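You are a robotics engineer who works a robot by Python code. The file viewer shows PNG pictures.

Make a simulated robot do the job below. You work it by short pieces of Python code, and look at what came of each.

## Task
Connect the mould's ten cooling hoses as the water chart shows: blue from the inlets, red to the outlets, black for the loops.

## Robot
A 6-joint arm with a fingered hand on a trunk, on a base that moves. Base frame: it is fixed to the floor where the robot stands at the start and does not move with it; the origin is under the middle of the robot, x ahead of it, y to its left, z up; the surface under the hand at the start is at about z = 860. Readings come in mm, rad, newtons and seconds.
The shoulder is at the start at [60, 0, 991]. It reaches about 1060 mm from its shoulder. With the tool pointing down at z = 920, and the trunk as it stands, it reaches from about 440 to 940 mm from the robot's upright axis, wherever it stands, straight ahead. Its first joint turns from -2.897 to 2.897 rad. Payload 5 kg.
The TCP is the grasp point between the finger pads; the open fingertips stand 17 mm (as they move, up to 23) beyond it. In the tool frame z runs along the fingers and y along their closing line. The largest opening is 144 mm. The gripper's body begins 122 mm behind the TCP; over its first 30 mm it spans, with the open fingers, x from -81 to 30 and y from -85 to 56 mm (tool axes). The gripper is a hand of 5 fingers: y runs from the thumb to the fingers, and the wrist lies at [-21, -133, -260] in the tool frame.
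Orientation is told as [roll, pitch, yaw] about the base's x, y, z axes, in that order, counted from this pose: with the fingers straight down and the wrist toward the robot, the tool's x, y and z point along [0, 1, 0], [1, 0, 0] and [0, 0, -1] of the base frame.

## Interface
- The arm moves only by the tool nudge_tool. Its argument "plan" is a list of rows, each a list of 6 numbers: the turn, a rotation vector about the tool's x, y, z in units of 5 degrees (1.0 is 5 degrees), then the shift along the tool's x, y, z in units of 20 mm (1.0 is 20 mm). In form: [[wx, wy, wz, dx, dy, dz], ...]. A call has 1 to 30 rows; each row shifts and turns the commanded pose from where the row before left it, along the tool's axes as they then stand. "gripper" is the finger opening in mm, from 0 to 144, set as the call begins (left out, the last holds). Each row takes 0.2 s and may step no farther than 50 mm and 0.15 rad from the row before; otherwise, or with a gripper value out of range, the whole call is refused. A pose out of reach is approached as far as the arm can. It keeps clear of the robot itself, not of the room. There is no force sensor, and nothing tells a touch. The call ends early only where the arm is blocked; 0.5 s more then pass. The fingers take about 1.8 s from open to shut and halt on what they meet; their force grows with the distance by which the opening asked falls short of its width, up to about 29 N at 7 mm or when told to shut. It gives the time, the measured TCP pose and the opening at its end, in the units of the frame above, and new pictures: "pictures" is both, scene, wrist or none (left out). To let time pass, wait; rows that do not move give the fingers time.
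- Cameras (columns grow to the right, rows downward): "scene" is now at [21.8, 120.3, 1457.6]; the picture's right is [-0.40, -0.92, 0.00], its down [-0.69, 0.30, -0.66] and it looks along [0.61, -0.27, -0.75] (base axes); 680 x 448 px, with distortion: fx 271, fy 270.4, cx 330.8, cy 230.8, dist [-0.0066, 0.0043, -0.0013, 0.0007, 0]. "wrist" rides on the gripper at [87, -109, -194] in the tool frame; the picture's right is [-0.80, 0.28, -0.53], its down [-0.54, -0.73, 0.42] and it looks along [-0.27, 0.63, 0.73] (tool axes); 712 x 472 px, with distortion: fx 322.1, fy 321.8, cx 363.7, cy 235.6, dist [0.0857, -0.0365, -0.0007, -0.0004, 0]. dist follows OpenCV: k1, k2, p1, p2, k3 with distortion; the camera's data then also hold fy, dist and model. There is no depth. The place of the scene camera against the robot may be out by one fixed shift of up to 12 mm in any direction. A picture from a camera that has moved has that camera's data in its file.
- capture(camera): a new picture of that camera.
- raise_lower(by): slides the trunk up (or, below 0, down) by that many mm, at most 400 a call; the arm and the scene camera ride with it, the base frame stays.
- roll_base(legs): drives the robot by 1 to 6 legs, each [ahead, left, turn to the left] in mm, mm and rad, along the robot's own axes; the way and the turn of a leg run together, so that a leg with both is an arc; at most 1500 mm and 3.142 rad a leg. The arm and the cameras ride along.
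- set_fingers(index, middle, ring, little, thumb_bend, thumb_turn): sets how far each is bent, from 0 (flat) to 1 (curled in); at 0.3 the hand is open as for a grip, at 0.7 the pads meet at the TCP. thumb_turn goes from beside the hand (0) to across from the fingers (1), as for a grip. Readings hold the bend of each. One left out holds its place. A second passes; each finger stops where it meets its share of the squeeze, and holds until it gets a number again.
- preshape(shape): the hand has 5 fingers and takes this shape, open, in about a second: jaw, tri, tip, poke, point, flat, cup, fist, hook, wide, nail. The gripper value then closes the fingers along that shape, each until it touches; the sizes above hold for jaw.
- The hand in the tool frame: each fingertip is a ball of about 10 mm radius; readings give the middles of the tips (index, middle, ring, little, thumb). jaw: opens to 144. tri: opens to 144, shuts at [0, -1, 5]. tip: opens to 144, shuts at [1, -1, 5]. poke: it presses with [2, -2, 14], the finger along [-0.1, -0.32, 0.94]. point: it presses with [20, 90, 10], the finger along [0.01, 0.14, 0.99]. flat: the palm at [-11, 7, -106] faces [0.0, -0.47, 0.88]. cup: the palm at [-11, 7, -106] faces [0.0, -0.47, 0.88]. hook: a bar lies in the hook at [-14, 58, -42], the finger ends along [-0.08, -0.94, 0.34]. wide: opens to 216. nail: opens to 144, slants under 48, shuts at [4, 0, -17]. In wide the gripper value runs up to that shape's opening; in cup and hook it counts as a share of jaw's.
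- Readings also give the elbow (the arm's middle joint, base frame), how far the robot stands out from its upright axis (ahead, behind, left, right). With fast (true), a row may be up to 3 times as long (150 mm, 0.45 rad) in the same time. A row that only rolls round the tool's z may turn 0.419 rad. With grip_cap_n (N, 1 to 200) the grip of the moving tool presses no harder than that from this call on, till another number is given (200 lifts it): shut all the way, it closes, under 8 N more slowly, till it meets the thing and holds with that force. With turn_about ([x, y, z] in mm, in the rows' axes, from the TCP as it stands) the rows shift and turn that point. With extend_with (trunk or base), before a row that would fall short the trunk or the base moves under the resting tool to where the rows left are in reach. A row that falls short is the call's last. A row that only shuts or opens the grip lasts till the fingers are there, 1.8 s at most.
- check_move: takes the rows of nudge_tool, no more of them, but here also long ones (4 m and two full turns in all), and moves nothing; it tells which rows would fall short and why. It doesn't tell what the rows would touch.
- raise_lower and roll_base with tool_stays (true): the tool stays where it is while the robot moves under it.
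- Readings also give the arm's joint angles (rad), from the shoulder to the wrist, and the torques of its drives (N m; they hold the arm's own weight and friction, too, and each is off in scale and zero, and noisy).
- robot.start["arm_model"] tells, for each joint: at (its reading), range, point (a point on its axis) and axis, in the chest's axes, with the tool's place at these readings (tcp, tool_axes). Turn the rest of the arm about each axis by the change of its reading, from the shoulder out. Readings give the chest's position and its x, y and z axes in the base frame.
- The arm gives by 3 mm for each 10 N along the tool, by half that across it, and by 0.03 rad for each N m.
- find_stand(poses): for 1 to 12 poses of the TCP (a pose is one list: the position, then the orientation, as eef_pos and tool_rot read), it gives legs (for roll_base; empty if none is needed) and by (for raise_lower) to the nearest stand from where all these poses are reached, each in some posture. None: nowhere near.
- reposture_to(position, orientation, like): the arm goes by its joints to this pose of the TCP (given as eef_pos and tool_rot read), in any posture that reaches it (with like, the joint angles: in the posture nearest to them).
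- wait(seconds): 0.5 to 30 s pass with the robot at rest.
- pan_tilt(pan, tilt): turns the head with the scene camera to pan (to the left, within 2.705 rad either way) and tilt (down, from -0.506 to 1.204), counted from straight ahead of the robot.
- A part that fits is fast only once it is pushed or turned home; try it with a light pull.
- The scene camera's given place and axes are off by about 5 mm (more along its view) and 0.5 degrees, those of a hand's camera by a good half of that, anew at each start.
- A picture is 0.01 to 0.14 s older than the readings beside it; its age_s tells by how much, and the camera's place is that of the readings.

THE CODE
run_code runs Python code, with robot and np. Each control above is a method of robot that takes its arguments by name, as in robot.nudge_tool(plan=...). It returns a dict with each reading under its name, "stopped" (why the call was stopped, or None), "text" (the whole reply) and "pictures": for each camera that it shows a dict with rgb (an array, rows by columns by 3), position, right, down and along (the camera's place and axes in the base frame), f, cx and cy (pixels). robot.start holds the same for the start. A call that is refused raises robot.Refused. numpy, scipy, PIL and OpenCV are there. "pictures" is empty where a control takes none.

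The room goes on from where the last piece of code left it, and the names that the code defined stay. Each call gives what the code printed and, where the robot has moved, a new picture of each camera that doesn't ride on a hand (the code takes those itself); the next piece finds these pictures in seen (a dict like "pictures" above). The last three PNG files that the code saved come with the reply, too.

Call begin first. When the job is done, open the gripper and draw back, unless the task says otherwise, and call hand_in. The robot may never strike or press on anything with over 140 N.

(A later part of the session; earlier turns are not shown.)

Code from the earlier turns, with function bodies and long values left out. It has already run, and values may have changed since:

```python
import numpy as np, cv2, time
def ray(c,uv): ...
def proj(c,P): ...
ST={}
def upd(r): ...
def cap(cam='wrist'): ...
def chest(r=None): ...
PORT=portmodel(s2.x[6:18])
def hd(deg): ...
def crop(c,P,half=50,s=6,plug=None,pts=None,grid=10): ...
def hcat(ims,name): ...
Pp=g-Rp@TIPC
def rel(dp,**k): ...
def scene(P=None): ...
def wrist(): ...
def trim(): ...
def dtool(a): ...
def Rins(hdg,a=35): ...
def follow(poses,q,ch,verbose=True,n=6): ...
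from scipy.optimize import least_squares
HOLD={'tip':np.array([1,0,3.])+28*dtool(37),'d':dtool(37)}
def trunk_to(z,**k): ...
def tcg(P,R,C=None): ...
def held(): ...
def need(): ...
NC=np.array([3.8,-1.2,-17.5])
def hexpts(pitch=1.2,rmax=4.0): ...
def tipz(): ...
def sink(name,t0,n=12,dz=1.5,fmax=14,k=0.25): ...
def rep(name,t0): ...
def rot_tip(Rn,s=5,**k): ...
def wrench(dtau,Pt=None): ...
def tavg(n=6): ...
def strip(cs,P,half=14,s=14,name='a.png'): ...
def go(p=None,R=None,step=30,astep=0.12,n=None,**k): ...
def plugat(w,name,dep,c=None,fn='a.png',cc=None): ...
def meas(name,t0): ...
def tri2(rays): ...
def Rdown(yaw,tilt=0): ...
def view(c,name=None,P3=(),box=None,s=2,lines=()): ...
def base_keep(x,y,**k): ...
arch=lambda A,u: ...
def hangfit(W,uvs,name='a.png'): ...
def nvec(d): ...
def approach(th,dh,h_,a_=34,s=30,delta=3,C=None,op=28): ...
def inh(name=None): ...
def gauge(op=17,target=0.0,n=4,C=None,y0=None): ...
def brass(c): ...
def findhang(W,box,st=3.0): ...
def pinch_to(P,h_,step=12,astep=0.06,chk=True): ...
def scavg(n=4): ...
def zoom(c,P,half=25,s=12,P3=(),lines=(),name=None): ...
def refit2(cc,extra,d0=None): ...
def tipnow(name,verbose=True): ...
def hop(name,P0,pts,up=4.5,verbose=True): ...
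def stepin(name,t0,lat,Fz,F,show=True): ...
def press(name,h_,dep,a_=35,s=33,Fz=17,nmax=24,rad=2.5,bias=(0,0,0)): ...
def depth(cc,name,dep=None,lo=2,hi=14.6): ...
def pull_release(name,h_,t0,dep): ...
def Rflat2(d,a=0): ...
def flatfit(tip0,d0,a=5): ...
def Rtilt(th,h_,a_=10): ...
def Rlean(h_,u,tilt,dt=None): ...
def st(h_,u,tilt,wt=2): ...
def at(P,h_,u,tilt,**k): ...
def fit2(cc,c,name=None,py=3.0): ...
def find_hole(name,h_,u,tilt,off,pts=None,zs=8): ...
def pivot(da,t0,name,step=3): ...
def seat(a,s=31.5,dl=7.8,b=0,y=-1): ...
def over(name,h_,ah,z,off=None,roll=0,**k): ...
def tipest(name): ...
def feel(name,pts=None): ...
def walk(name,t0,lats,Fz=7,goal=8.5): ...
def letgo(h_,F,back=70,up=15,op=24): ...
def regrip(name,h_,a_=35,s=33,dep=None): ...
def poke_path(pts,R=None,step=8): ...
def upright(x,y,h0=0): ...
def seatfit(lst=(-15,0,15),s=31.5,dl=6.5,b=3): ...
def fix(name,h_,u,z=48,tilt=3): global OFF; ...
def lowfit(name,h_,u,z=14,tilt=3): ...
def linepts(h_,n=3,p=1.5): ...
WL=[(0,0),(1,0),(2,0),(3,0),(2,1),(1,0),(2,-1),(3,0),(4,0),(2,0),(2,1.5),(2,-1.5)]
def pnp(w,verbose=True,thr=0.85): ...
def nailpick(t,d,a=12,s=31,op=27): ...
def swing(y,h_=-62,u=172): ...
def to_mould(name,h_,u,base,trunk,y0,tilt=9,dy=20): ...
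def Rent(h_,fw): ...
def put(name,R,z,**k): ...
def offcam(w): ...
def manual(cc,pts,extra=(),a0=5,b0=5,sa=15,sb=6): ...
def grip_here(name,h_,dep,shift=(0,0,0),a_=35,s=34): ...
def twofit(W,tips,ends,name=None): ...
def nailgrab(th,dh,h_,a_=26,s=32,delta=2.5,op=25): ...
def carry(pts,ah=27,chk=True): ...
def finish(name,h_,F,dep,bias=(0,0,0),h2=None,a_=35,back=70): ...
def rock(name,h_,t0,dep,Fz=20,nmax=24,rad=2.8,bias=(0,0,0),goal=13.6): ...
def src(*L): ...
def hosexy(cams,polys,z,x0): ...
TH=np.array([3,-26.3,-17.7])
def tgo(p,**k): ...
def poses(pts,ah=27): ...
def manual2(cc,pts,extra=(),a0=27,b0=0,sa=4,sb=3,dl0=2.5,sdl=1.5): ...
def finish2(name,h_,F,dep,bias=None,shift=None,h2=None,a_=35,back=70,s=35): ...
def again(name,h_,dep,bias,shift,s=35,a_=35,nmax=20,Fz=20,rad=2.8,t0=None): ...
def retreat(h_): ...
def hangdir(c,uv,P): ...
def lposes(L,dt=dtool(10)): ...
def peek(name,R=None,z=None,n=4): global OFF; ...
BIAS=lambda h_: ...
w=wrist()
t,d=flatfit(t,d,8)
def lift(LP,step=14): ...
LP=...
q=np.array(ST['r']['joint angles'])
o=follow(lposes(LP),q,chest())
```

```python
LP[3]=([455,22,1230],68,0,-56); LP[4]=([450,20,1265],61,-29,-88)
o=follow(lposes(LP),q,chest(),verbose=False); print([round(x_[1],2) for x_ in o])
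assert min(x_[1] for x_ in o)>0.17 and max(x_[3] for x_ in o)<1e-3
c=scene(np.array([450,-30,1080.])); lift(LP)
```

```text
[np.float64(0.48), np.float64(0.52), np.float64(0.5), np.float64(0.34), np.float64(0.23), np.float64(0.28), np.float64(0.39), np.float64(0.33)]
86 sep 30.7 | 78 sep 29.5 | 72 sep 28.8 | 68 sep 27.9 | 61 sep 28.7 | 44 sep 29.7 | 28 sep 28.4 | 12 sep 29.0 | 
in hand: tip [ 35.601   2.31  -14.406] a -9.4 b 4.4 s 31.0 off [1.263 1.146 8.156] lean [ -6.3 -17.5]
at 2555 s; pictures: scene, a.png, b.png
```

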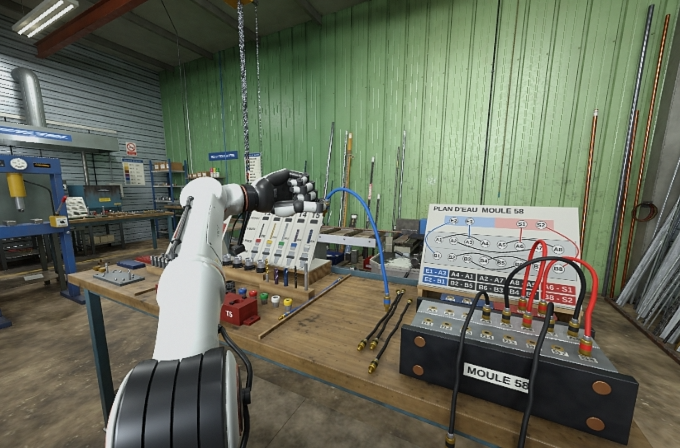

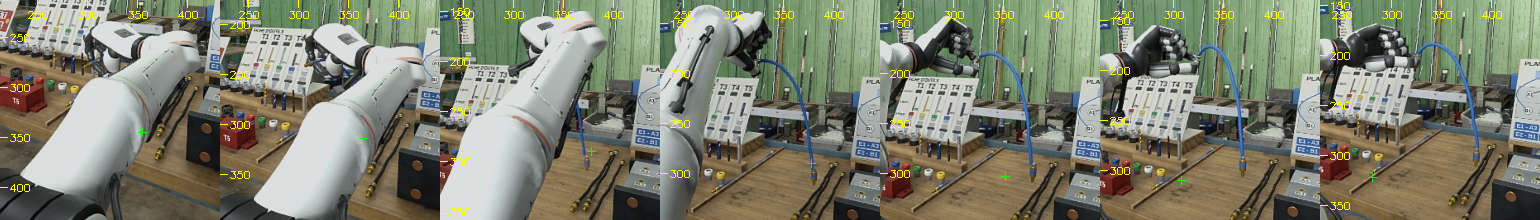

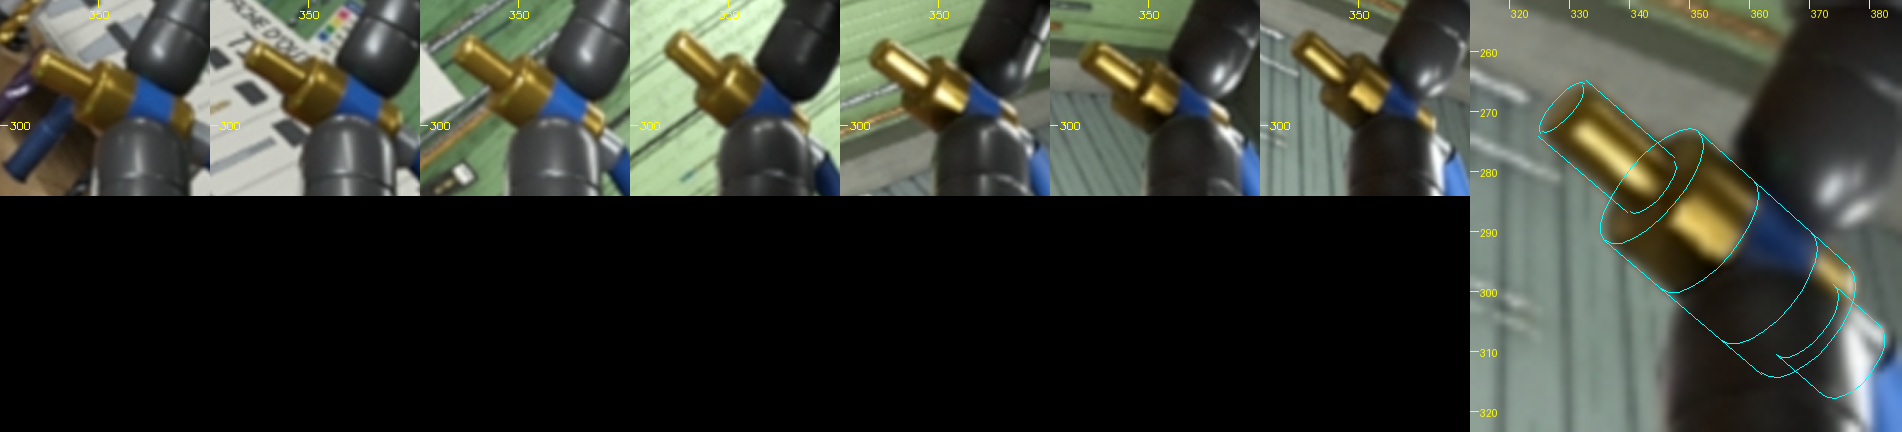

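```python
LQ=[([450,20,1255],28,-54,-140),([455,20,1270],43,-50,-138),([455,20,1270],44,-50,-152),([455,20,1270],46,-50,-166)]
q=np.array(ST['r']['joint angles']); o=follow(lposes(LQ),q,chest())
def lift2(LP,step=8,astep=0.03):
    ims=[]; ims2=[]
    for (p,R),(P,th,hh,uu) in zip(lposes(LP),LP):
        go(p,R,step=step,astep=astep); need(); print(th,uu,'sep %.1f'%held(),end=' ')
        c=scene(); ims.append(zoom(c,np.array(P)+[0,-50,-130],110,1.6,[np.array(P)+165*hd(uu)+[0,0,-260]]))
        w,im=seatfit(np.arange(-16,25,4),dl=7); ims2.append(im)
    hcat(ims,'a.png'); hcat(ims2,'b.png')
lift2(LQ[:3])
```

```text
[ 461.    6. 1256.] [ 1.04  0.26  0.92 -1.86  1.26 -0.2 ] sv 0.33 lim 0.84 err 0.000 elbow [ -65. -140. 1070.] wr [ 192.  121. 1260.]
[ 467.    7. 1271.] [ 1.07  0.19  1.09 -2.05  1.16  0.24] sv 0.35 lim 0.81 err 0.000 elbow [ -80. -158. 1078.] wr [ 194.  107. 1234.]
[ 466.    6. 1274.] [ 1.07  0.2   1.18 -2.3   1.22  0.32] sv 0.40 lim 0.56 err 0.000 elbow [ -79. -157. 1078.] wr [ 206.  116. 1194.]
[ 464.    6. 1277.] [ 1.09  0.21  1.26 -2.52  1.28  0.34] sv 0.45 lim 0.34 err 0.000 elbow [ -74. -155. 1076.] wr [ 222.  120. 1157.]
28 -140 sep 29.0 in hand: tip [ 35.987   2.993 -12.924] a -5.9 b 6.4 s 31.8 off [0.725 0.665 7.801] lean [-15.  -32.2]
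43 -138 sep 27.9 in hand: tip [ 36.251   2.748 -12.699] a -4.7 b 6.9 s 32.2 off [0.602 0.067 7.42 ] lean [-22.6 -39.1]
44 -152 sep 29.2 in hand: tip [36.069  3.133 -9.407] a 0.7 b 7.3 s 32.6 off [-0.115  0.195  7.717] lean [-32.9 -29.3]
at 2567 s; pictures: scene, a.png, b.png
```

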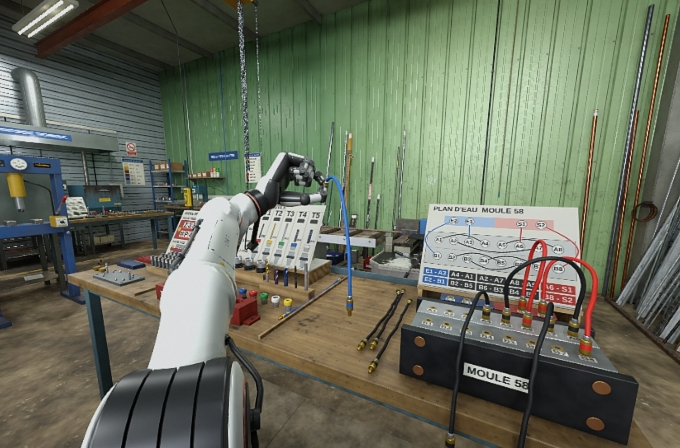

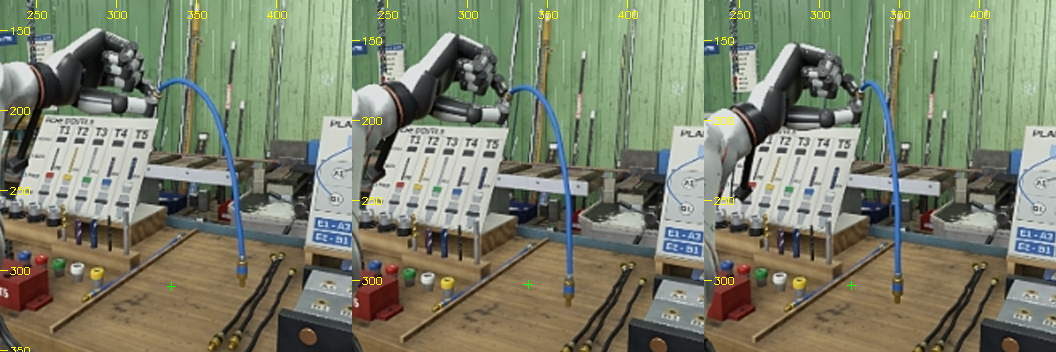

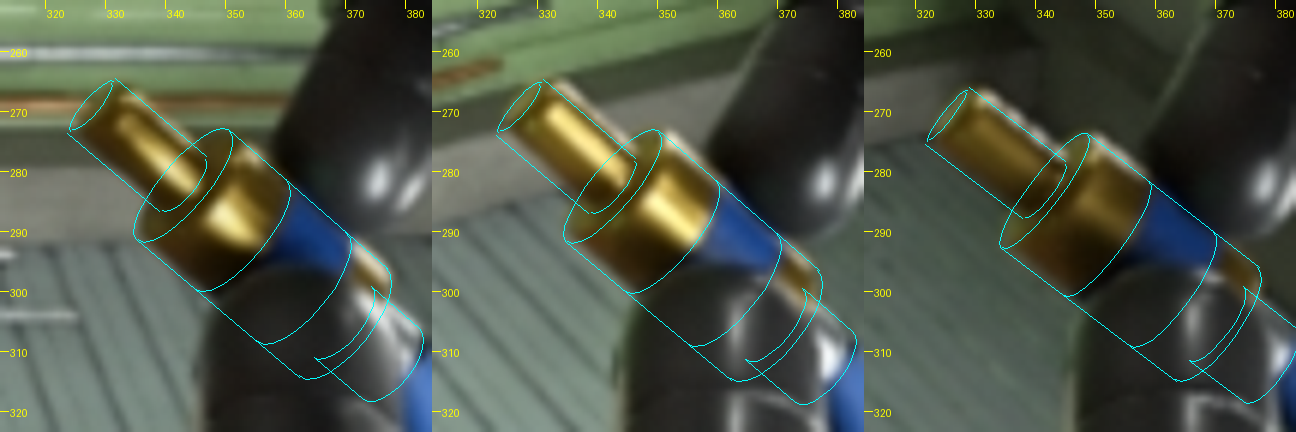

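```python
LQ=[([455,20,1270],45,-50,-165),([455,20,1265],40,-54,-178),([450,20,1250],28,-58,-188)]
q=np.array(ST['r']['joint angles']); o=follow(lposes(LQ),q,chest())
lift2(LQ)
```

```text
[ 464.    6. 1277.] [ 1.08  0.21  1.25 -2.49  1.27  0.33] sv 0.45 lim 0.37 err 0.000 elbow [ -75. -156. 1076.] wr [ 219.  119. 1162.]
[ 463.    6. 1273.] [ 1.07  0.25  1.2  -2.46  1.3   0.11] sv 0.46 lim 0.38 err 0.000 elbow [ -67. -146. 1072.] wr [ 224.  133. 1161.]
[ 459.    6. 1256.] [ 1.03  0.28  1.08 -2.22  1.33 -0.24] sv 0.41 lim 0.45 err 0.000 elbow [ -61. -133. 1067.] wr [ 212.  149. 1191.]
45 -165 sep 28.0 in hand: tip [32.83   0.479  2.143] a 20.1 b 2.9 s 34.1 off [-2.91  -0.048  7.966] lean [-45.4  -3.7]
40 -178 sep 26.1 in hand: tip [31.657  0.522  5.924] a 27.9 b 2.6 s 35.6 off [-3.59   0.076  6.772] lean [-44.8  11.6]
28 -188 sep 28.5 in hand: tip [29.37   2.021  9.991] a 32.5 b 4.4 s 36.5 off [-5.098  0.399  7.938] lean [-37.9  19.5]
at 2580 s; pictures: scene, a.png, b.png
```

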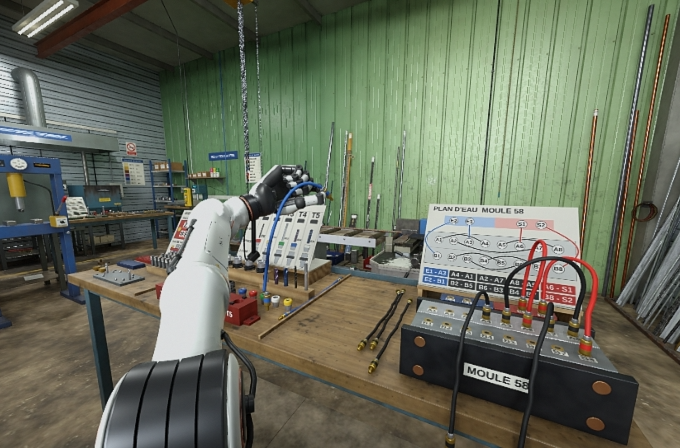

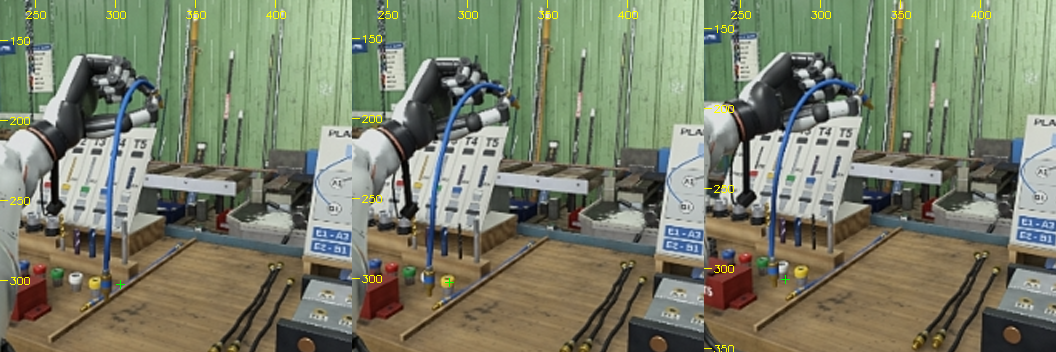

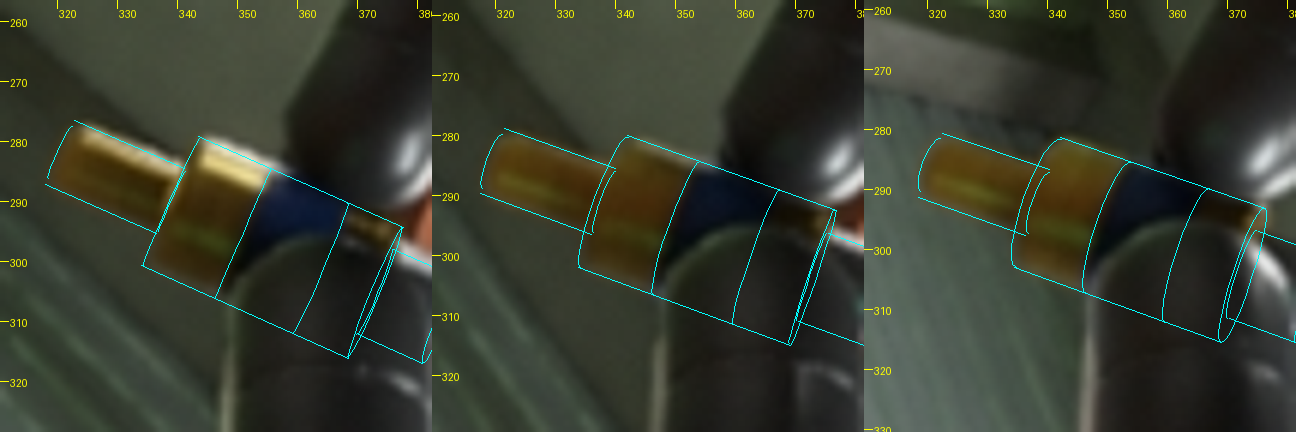

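```python
P=np.array([460,10,1200.]); R=Rlean(-62,-170,14,dtool(28)); go(P-R@HOLD['tip'],R,step=10,astep=0.05); need(); print(held())
w,im=seatfit(np.arange(8,37,4),s=35,dl=7.5); c=scene(); hcat([im,zoom(c,P+[0,-50,-100],110,2,[P+165*hd(k)+[0,0,-220] for k in (-140,-170,-200)])],'a.png')
```

```text
28.5
in hand: tip [28.721  2.139 10.355] a 35.0 b 5.4 s 36.5 off [-4.892 -0.105  7.015] lean [-23.    2.6]
at 2588 s; pictures: scene, a.png
```

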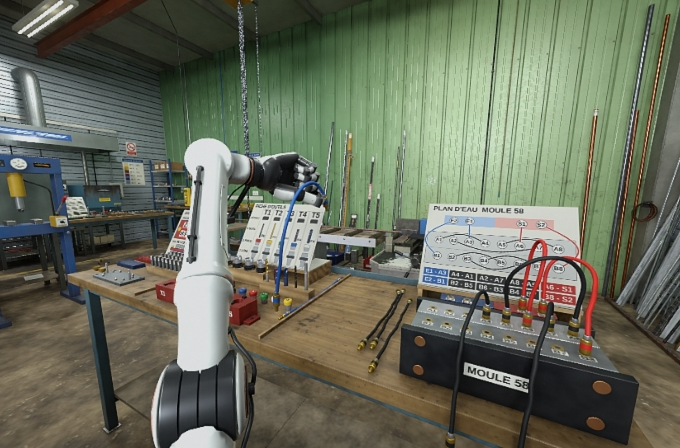

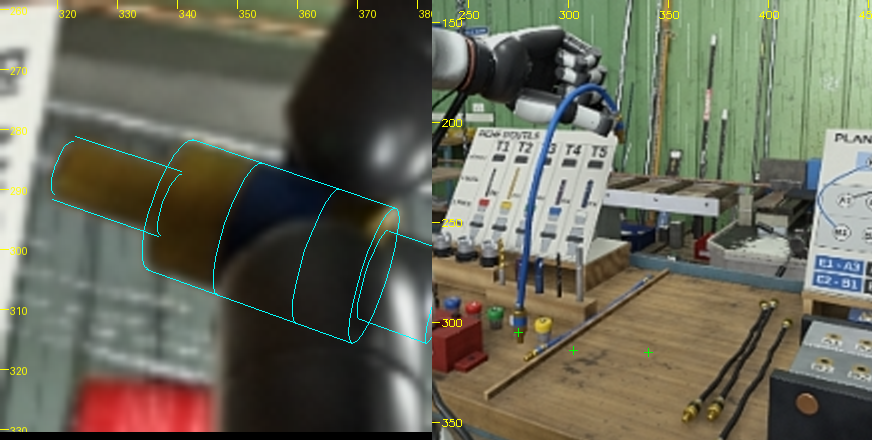

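```python
name='A3'; h_=-62; u=180
to_mould(name,h_,u,(-120,-680),740,60,tilt=7,dy=30); print(held())
w,im=seatfit(np.arange(16,41,4),s=36,dl=7.5); im.save('b.png')
```

```text
Traceback (most recent call last):
  File "code291", line 2, in <module>
    to_mould(name,h_,u,(-120,-680),740,60,tilt=7,dy=30); print(held())
    ~~~~~~~~^^^^^^^^^^^^^^^^^^^^^^^^^^^^^^^^^^^^^^^^^^^
  File "code201", line 5, in to_mould
    at([405,y0,1150],h_,u,tilt); base_keep(base[0],base[1]); need(); trunk_to(trunk,tool_stays=True); need()
    ~~^^^^^^^^^^^^^^^^^^^^^^^^^
  File "code171", line 4, in at
    R=Rlean(h_,u,tilt); go(np.array(P,float)-R@HOLD['tip'],R,**{'step':12,'astep':0.04,**k}); need()
                        ~~^^^^^^^^^^^^^^^^^^^^^^^^^^^^^^^^^^^^^^^^^^^^^^^^^^^^^^^^^^^^^^^^^^
  File "code104", line 10, in go
    if not t.startswith('every row'): raise Short(t)
                                      ^^^^^^^^^^^^^^
Short: would fall short: row 2, 5, 7 (row 2: the arm is stretched; short by 10.0 mm and 0.035 rad; the last pose is in reach with the trunk moved by 100.0 mm; with extend_with the robot looks for a place from which the rows are in reach)
fingertips at the last pose, as now bent (base frame): [[409.0, 73.0, 1182.0], [368.0, 109.0, 1230.0], [367.0, 104.0, 1255.0], [365.0, 101.0, 1274.0], [384.0, 60.0, 1184.0]]
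at 2589 s; pictures: scene
```

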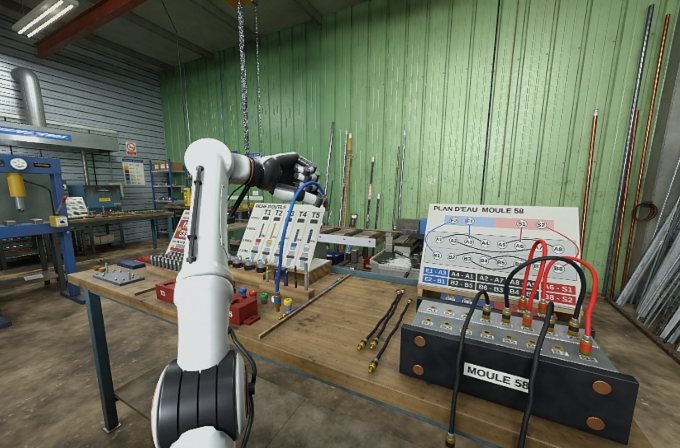

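```python
rel([-45,-25,-45],step=12); need()
base_keep(-115,-610); need(); print(ST['p'],ST['r']['robot x, y, heading'])
Pp=PORT[name]
at([420,Pp[1]+35,1095],h_,u,7); upd(robot.wait(seconds=1.5)); at([425,Pp[1]+35,1030],h_,u,7); at([Pp[0],Pp[1]+15,1022],h_,u,6); print(held())
w,im=seatfit(np.arange(16,41,4),s=36,dl=7.5); im.save('b.png'); c=scene(Pp+[0,0,20])
```

```text
Traceback (most recent call last):
  File "code292", line 1, in <module>
    rel([-45,-25,-45],step=12); need()
    ~~~^^^^^^^^^^^^^^^^^^^^^^^
  File "code16", line 17, in rel
    return go(CMD['p']+np.array(dp,float),**k)
  File "code104", line 15, in go
    CMD['p']=None; raise Short('off %s %s\n%s'%(e,er,r['text']))
                   ^^^^^^^^^^^^^^^^^^^^^^^^^^^^^^^^^^^^^^^^^^^^^
Short: off [-0.463  0.719  1.981] [-0.027 -0.033 -0.005]
time_s: 2590.6
eef_pos: [407.8, -20.9, 1186.6]
tool_rot: [-1.199, -0.248, 0.502]
grip_width: 4.3
shape: nail
bend: [0.74, 1.0, 1.0, 1.0, 0.53, 1.0]
fingertips: [[4.7, 12.4, -15.0], [-11.7, -2.9, -83.7], [-35.8, -5.6, -92.4], [-53.0, -8.0, -100.5], [4.7, -16.1, -18.0]]
joint angles: [1.012, 0.155, 0.0, 1.045, -1.719, 1.489, -0.449]
joint torques: [0.33, -22.91, 1.92, -18.81, -3.03, -2.65, 0.34]
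elbow: [-94.3, -164.6, 1081.2]
joints allow a turn about the tool's z of: [1.571, -0.524]
trunk travel left (down, up): [-146.0, 444.0]
robot x, y, heading: [-143.9, -288.0, 1.832]
stands out: [371.0, 319.0, 319.0, 659.0]
chest position: [-140.8, -288.6, 738.0]
chest axes: [[-0.2621, 0.965, -0.0001], [-0.965, -0.2621, 0.0009], [0.0008, 0.0003, 1.0]]
head pan, tilt: [-1.349, 0.159]
at 2591 s; pictures: scene
```

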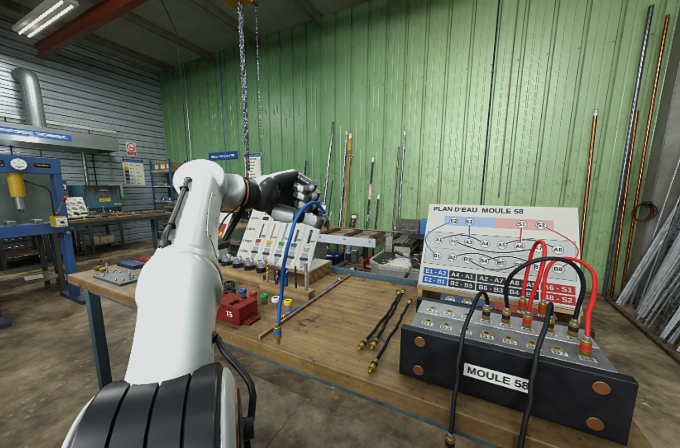

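```python
base_keep(-115,-610); need(); print(ST['p'],ST['r']['robot x, y, heading'])
Pp=PORT[name]
at([420,Pp[1]+35,1095],h_,u,7); upd(robot.wait(seconds=1.5)); at([425,Pp[1]+35,1030],h_,u,7); at([Pp[0],Pp[1]+15,1022],h_,u,6); print(held())
w,im=seatfit(np.arange(16,41,4),s=36,dl=7.5); im.save('b.png'); c=scene(Pp+[0,0,20])
```

```text
[ 434.1 -336.1 1187.1] [-115.3, -603.9, 1.841]
28.5
in hand: tip [27.827  2.536 11.215] a 38.4 b 6.1 s 36.9 off [-4.701 -0.193  5.972] lean [-8.5  2.5]
at 2604 s; pictures: scene, b.png
```

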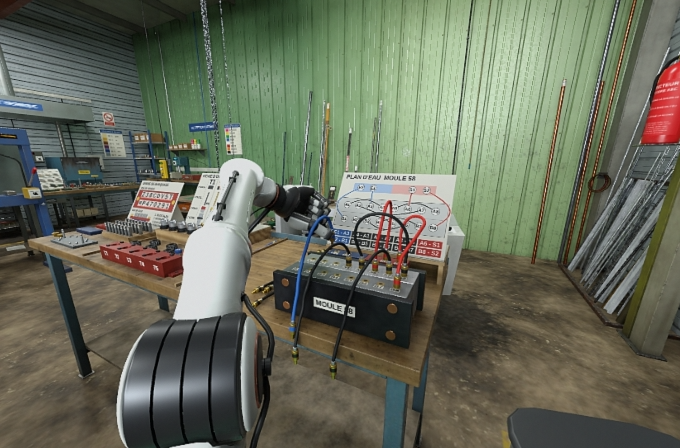

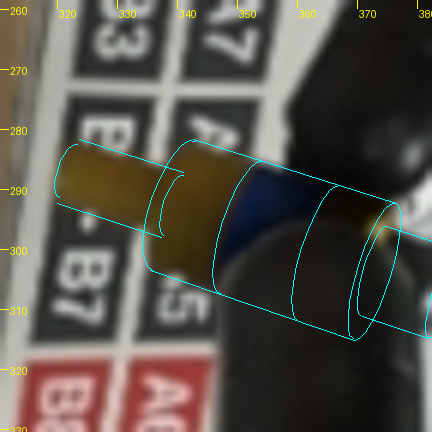

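```python
seat(36,36.6,8.0,5.5,-1.2)
at([496,-280,1022],h_,u,6); at([496,-280,990],h_,u,5); at([496,-330,988],h_,u,4); print(held())
cc,c=peek(name,Rlean(h_,u,2),16); trim(); cc,c=peek(name)
```

```text
28.5
pnp 7 A1 B1 A2 B2 A3 B3 B4 shift [ 0.733 -0.324 -0.338] rot [-0.379 -2.697  0.565] rms 0.10
tip-port [-1.  -0.3 16.6] lean [-2.  0.] px [321.1 287. ] [338.9 293. ] scene col [np.float64(335.7), np.float64(335.6)] port col 335.8
trim [-0.599 -0.52   0.093] [-0.     0.002 -0.   ]
pnp 7 A1 B1 A2 B2 A3 B3 B4 shift [ 0.086 -0.321 -0.276] rot [ 0.132 -1.518  0.292] rms 0.09
tip-port [-1.   0.4 15.6] lean [-2.   0.1] px [321.1 287. ] [338.9 293. ] scene col [np.float64(335.5), np.float64(335.3)] port col 335.8
at 2611 s; pictures: scene, a.png
```

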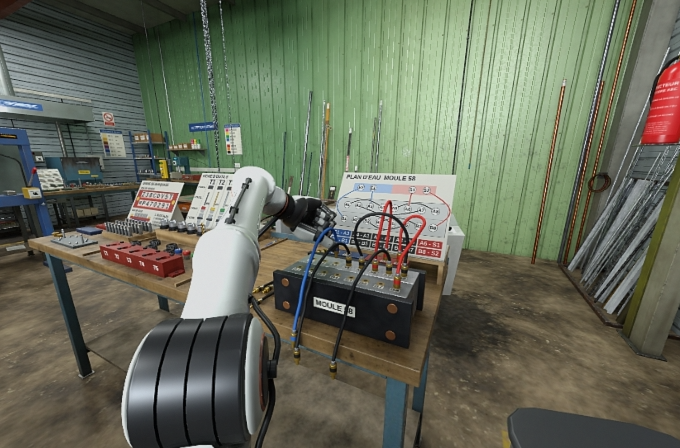

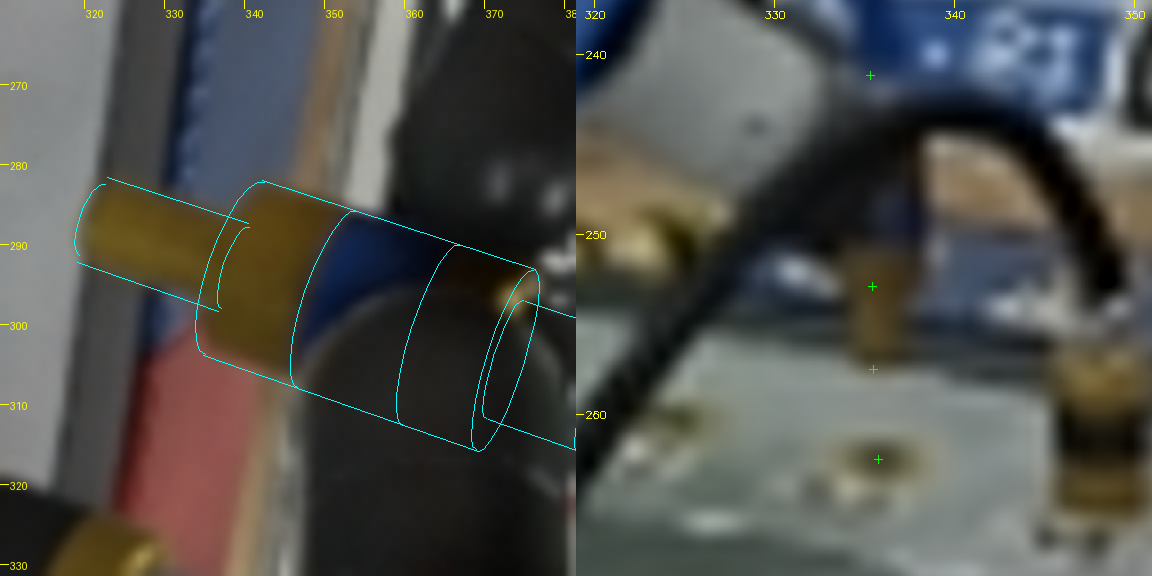

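```python
t,d=manual2(cc,[(0,(321.2,287.0)),(14.2,(339.0,293.1))],[(c,4,335.7),(c,22,335.7)],a0=36,b0=5.5,sa=3,sb=2,dl0=8,sdl=1.5); print(t-PORT[name])
put(name,Rlean(h_,u,1),8)
t0=feel(name,linepts(h_))
F,cc=walk(name,t0,WL,goal=7.8)
dep,t,d=depth(cc,name,7); print(dep); hcat([crop(cc,t-22*d,40,7,(t,d))],'a.png')
```

```text
a,b,s,delta,y [36.   5.5 36.7  8.6 -0.8]
[-0.353 -0.008 15.421]
touch [ 0.1 -0.6  2.6] [ 0.2  0.7 -3.6]
[0 0] F [-0.3 -0.8  4.6] tip [ 0.3  0.5 -4.7] sep 28.5
[1 0] F [-2.6 -1.4  5. ] tip [ 0.4  0.5 -4.8] sep 28.5
[2 0] F [-3.2 -1.4  6.4] tip [ 0.9  0.5 -5.1] sep 28.5
[3 0] F [-3.  -0.8  4.5] tip [ 2.   0.3 -6.9] sep 28.5
[2 1] F [-2.5 -1.3  4.3] tip [ 1.7  0.9 -7.6] sep 28.5
[1 0] F [-0.9 -0.7  5.1] tip [ 1.7  0.8 -8. ] sep 28.5
7.074400721958341
at 2620 s; pictures: scene, a.png
```

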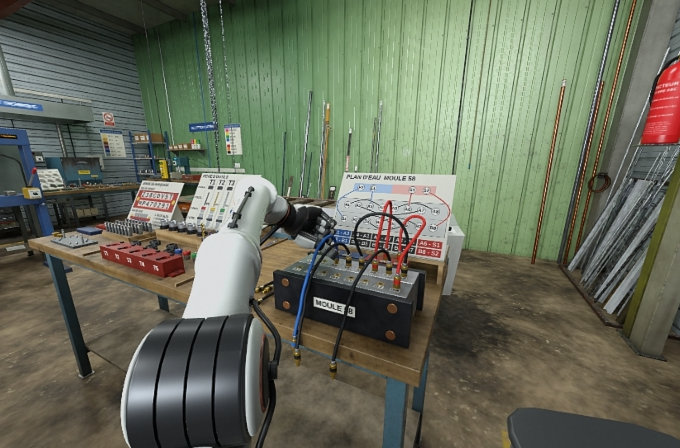

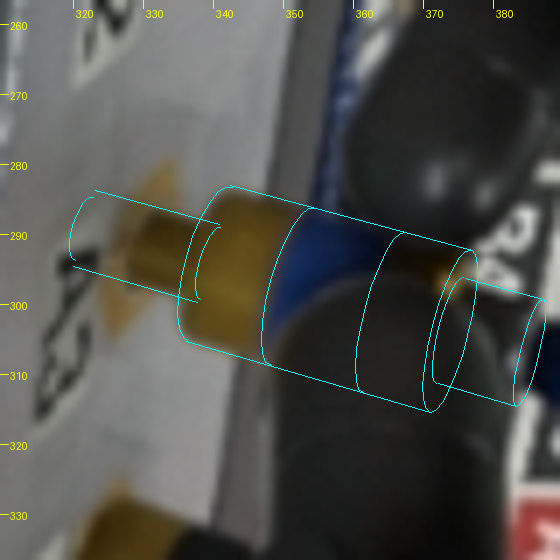

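```python
t0,dep=finish2(name,h_,F,dep,bias=3.7*hd(h_-90)+2.2*hd(h_),shift=-1.2*hd(h_))
```

```text
stands: depth 7.8 lean [-6.9  0.1]
trim [ 0.135 -1.04  -1.195] [-0.001 -0.001  0.   ]
A3 [3 3 3] 7.4/7.7 d0.4 | [ 2  3 10] 7.0/8.0 d0.3 | [ 3  1 12] 7.8/8.4 d1.3 | [ 1  3 12] 7.8/8.4 d0.2 | [-4  1  8] 7.9/8.5 d0.3 | [ 2  3 15] 8.1/9.0 d0.2 | [ 0  6 17] 8.4/9.6 d-0.7 | [ 2  3 18] 9.1/10.3 d0.4 | [ 5  4 20] 8.8/10.6 d0.4 | [ 1  3 20] 9.6/11.1 d0.7 | [ 4  2 18] 10.0/11.5 d1.8 | [ 2  4 19] 10.9/12.3 d0.4 | [-3  2 12] 14.8/16.3 d0.5 | [ 3  3 20] 14.9/16.6 d0.4 | [ 2  8 19] 14.8/16.8 d-0.2
pull [ 3.2  3.9 -7. ] depth 14.7
A3 free: depth 14.8
at 2648 s; pictures: scene, a.png
```

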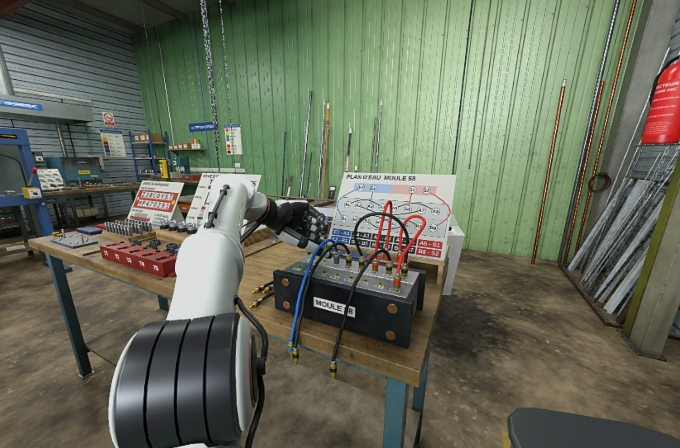

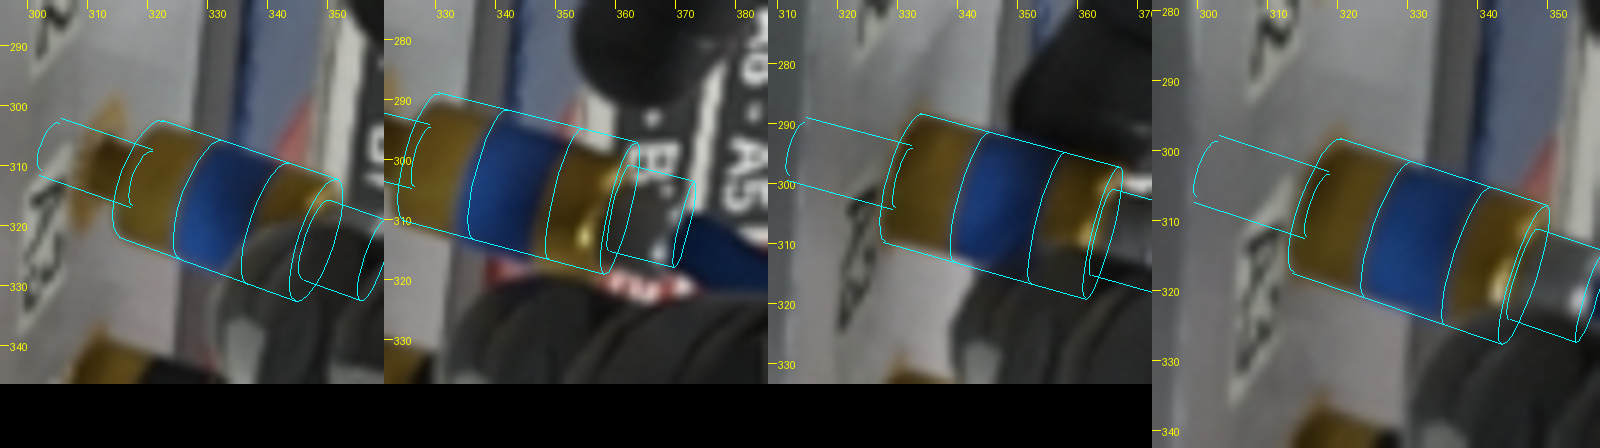

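```python
retreat(h_); print(ST['p'])
def lowstand(y):
    go([420,ST['p'][1],1085],Rins(-60,35),step=15,astep=0.06)
    b=ST['r']['robot x, y, heading']; print('tool will be at y',ST['p'][1]+(y-250-b[1]))
    base_keep(-295,y-250); upd(robot.preshape(shape='nail')); go(gripper=30); trunk_to(630); print(ST['p'],ST['r']['robot x, y, heading'])
def looks(G):
    G=np.array(G,float); Ra=Rins(-35,30); Rb=Rins(3,33)
    go(tcg(G-hd(-35)*80+[0,-15,35],Ra,NC),Ra,step=15,astep=0.06); W=[wrist()]
    go(tcg(G-hd(3)*62+[0,-30,22],Rb,NC),Rb,step=12,astep=0.05); W.append(wrist())
    hcat([zoom(w,G+[0,0,10],85,4,[G]) for w in W],'a.png'); return W
lowstand(-355); W=looks([290,-360,810])
```

```text
[ 426.1 -262.4 1094.8]
tool will be at y -263.0
[ 241.9 -262.9  979.3] [-293.7, -608.2, 1.838]
at 2666 s; pictures: scene, a.png
```

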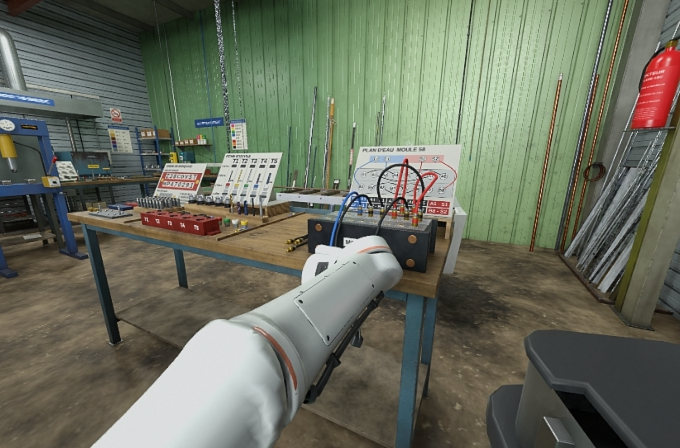

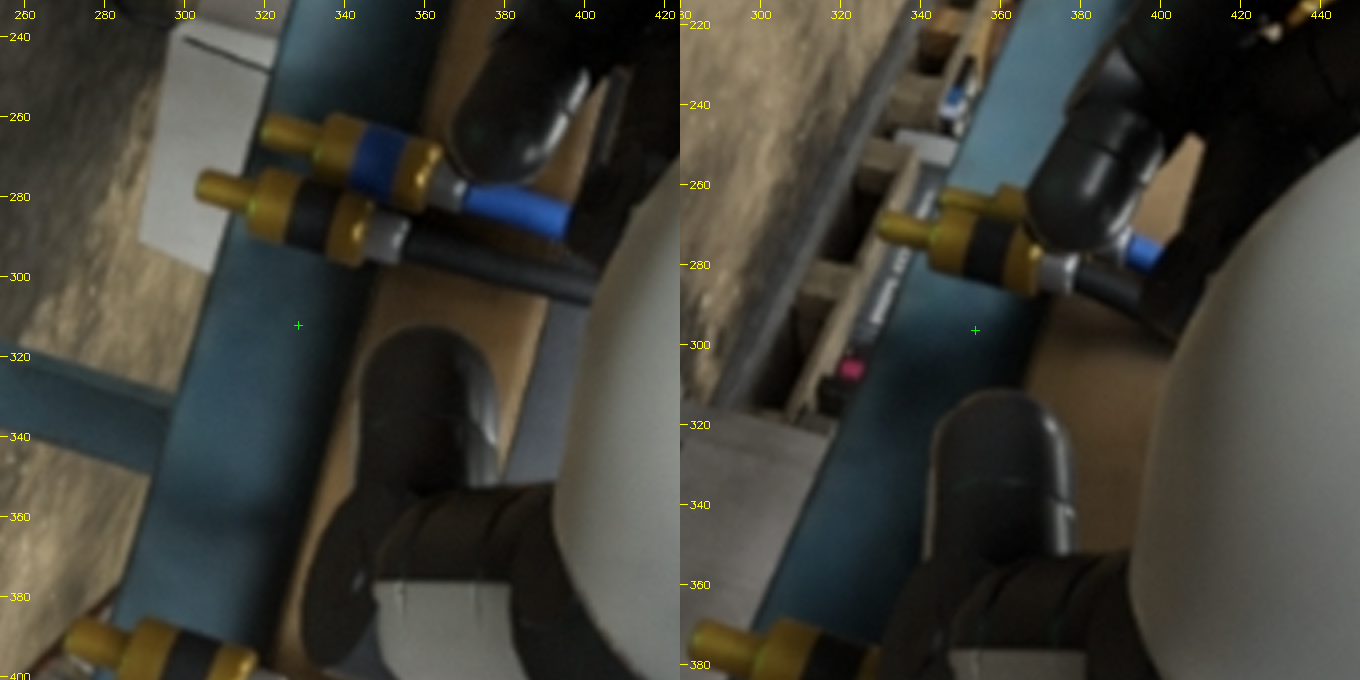

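```python
for a_,b_ in [((319,263.5),(344,263.5)),((303,277),(329,270))]:
    print(tri2([(W[0]['position'],ray(W[0],a_)),(W[1]['position'],ray(W[1],b_))]))
G2=np.array([335,-335,940.])
go(tcg([240,-380,950],Rins(0,30),NC),Rins(0,30),step=15)
go(tcg(G2-hd(0)*62+[0,-40,25],Rins(0,30),NC),Rins(0,30),step=12,astep=0.05); W2=[wrist()]
go(tcg(G2-hd(-40)*85+[0,-30,35],Rins(-40,32),NC),Rins(-40,32),step=12,astep=0.05); W2.append(wrist())
hcat([zoom(w,G2,90,4,[G2]) for w in W2],'a.png')
```

```text
(array([ 297.289, -321.898,  787.637]), [np.float64(0.11224607220981578), np.float64(0.11224607220996313)])
(array([ 292.742, -337.231,  777.914]), [np.float64(0.28050281421735085), np.float64(0.28050281421722395)])
at 2673 s; pictures: scene, a.png
```

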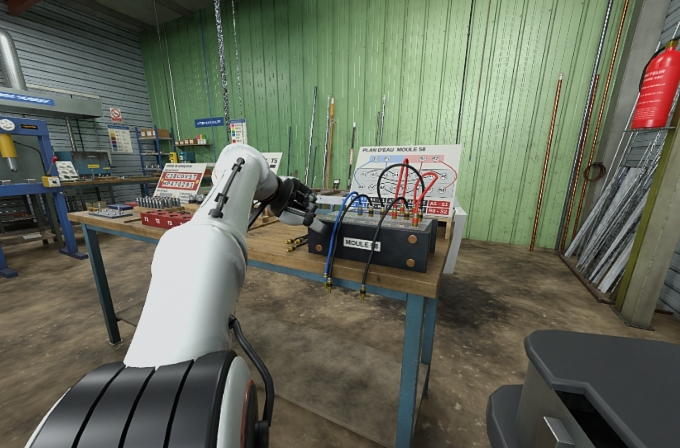

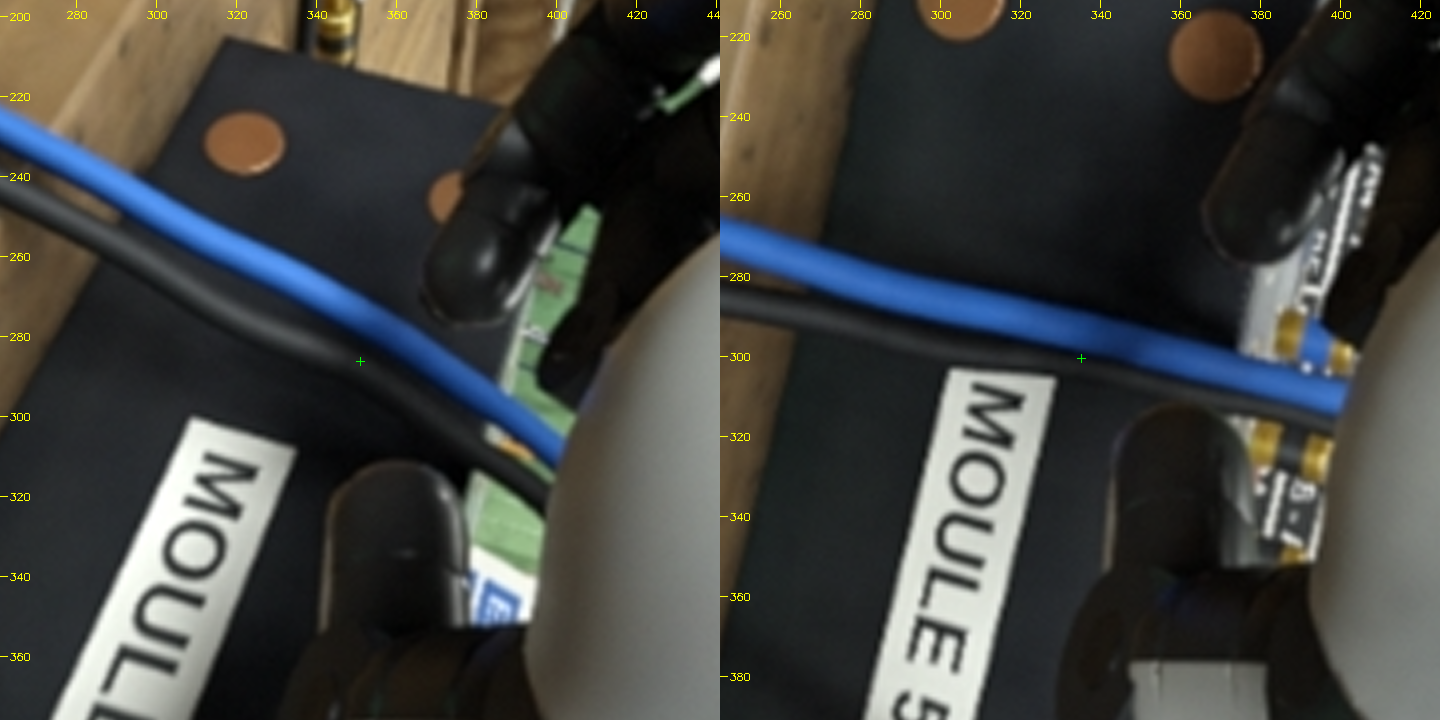

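```python
go(tcg([280,-300,1050],Rins(-40,35),NC),Rins(-40,35),step=12,astep=0.05)
trunk_to(720,tool_stays=True); base_keep(-220,-605,tool_stays=True)
G2=np.array([440,-350,1025.])
go(tcg(G2-hd(-40)*70+[0,-10,65],Rins(-40,48),NC),Rins(-40,48),step=12,astep=0.05); w=wrist(); W2=[pnp(w) or w]
go(tcg(G2-hd(-5)*60+[0,-30,65],Rins(-5,48),NC),Rins(-5,48),step=12,astep=0.05); w=wrist(); W2.append(pnp(w) or w); print(ST['r']['joint angles'])
hcat([zoom(w,G2,100,3.6,[G2]) for w in W2],'a.png')
```

```text
pnp 7 A1 B1 A2 B2 B4 B5 B6 shift [ 0.949 -0.675 -1.176] rot [ 0.346  0.295 -0.233] rms 0.03
pnp 4 B1 B3 B4 B5 shift [ 1.175 -0.704 -0.266] rot [ 0.598 -0.114 -0.767] rms 0.05
[1.728, 0.244, 0.0, 0.819, 0.08, 1.534, -2.009]
at 2685 s; pictures: scene, a.png
```

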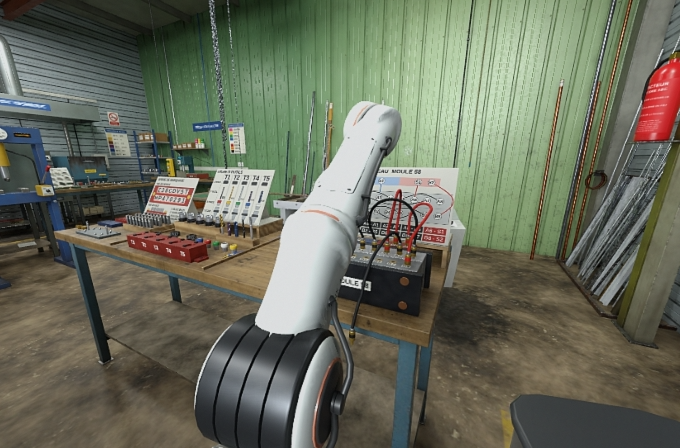

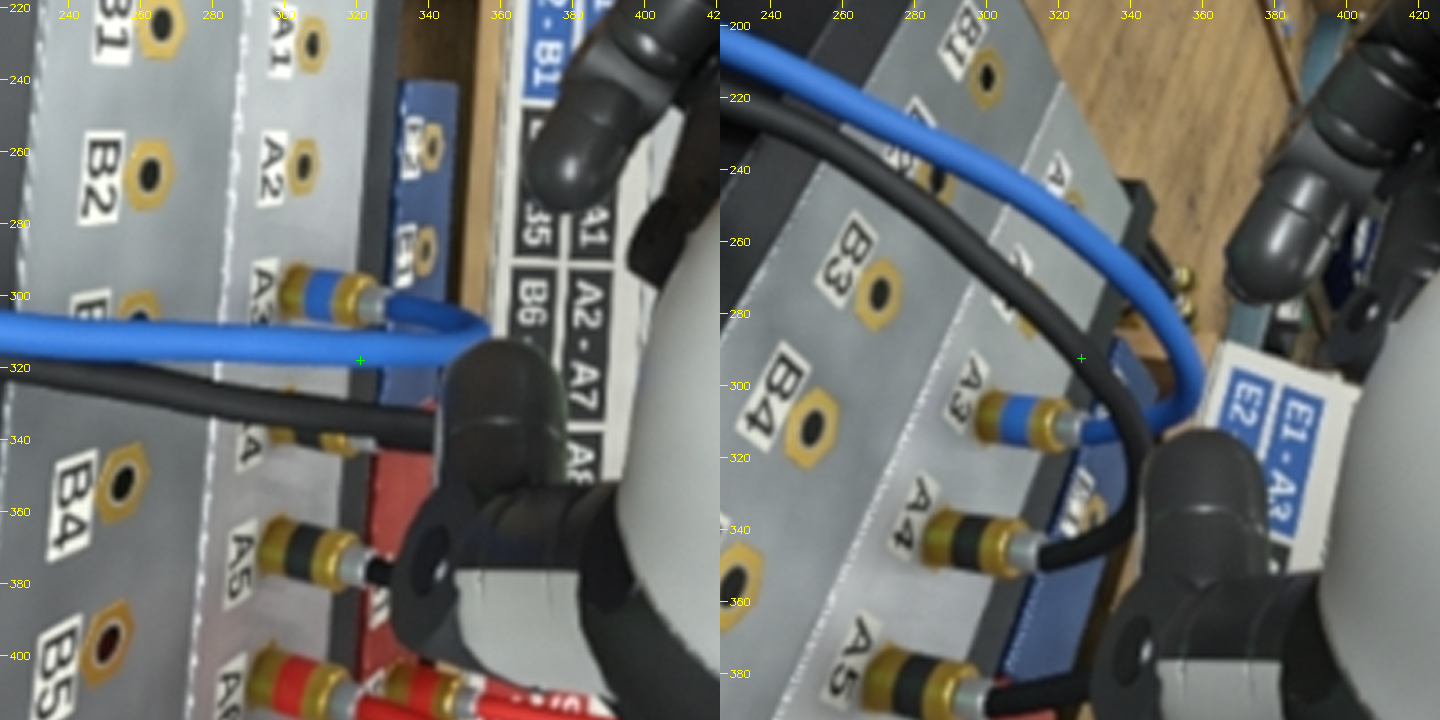

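```python
def hoseyz(cams,polys,x,p0):
    def f(v):
        out=[]
        for c,pl in zip(cams,polys):
            uv=proj(c,np.array([x,v[0],v[1]])); pl=np.array(pl,float); best=None
            for a_,b_ in zip(pl[:-1],pl[1:]):
                e=b_-a_; t=np.clip((uv-a_)@e/(e@e),0,1); dd=np.linalg.norm(uv-a_-t*e); sd=(e[0]*(uv-a_)[1]-e[1]*(uv-a_)[0])/np.linalg.norm(e)
                if best is None or dd<best[0]: best=(dd,sd)
            out.append(best[1])
        return out
    return least_squares(f,p0).x
for x_ in (360,380,400,420,440,455,470):
    print(x_,hoseyz(W2,[[(221,310),(280,313),(330,315),(350,312)],[(226,205),(280,230),(320,252),(345,275),(357,297)]],x_,[-335,1020]).round(1),hoseyz(W2,[[(221,321),(280,330),(342,337)],[(226,222),(260,234),(300,263),(330,293),(342,318)]],x_,[-355,1020]).round(1))
```

```text
360 [-334.3  994.2] [-342.2  982.7]
380 [-336.2 1019.2] [-347.9 1010.1]
400 [-338.3 1037. ] [-353.2 1026.1]
420 [-340.5 1047. ] [-358.2 1037.6]
440 [-342.2 1048.4] [-363.5 1040.8]
455 [-343.5 1049.3] [-367.6 1042.6]
470 [-344.8 1050.3] [-371.6 1044.5]
at 2685 s; pictures: none, as the robot has not moved
```

```python
def tposes(L): return [(np.array(p,float)-Rins(hh,aa)@TH,Rins(hh,aa)) for p,hh,aa in L]
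CB=[((428,-358,1075),0,46),((428,-358,1050),0,46),((428,-340,1045),0,46),((402,-328,1033),0,42),((382,-320,1015),0,38),((361,-312,992),2,34),((340,-304,962),3,30),((327,-296,925),3,28),((318,-288,895),3,28),((318,-268,893),3,28),((305,-275,898),3,28),((265,-295,920),3,28)]
q=np.array(ST['r']['joint angles']); o=follow(tposes(CB),q,chest(),verbose=False); print([(round(float(x_[1]),2),round(float(x_[2]),2)) for x_ in o],max(x_[3] for x_ in o))
ims=[]
for i,(p,R) in enumerate(tposes(CB)):
    go(p,R,step=8 if i in (0,11) else 5,astep=0.04)
    if i==0: trim()
    if i in (1,2,4,6,9): w=wrist(); ims.append(zoom(w,CB[i][0],70,2.4))
hcat(ims,'a.png')
```

```text
[(0.18, 0.54), (0.2, 0.58), (0.28, 0.75), (0.31, 0.82), (0.42, 0.93), (0.4, 0.81), (0.33, 0.68), (0.27, 0.54), (0.23, 0.45), (0.21, 0.46), (0.21, 0.52), (0.22, 0.54)] 5.659645172662018e-06
trim [ 0.081 -0.719 -2.07 ] [-0.005  0.001 -0.001]
at 2707 s; pictures: scene, a.png
```

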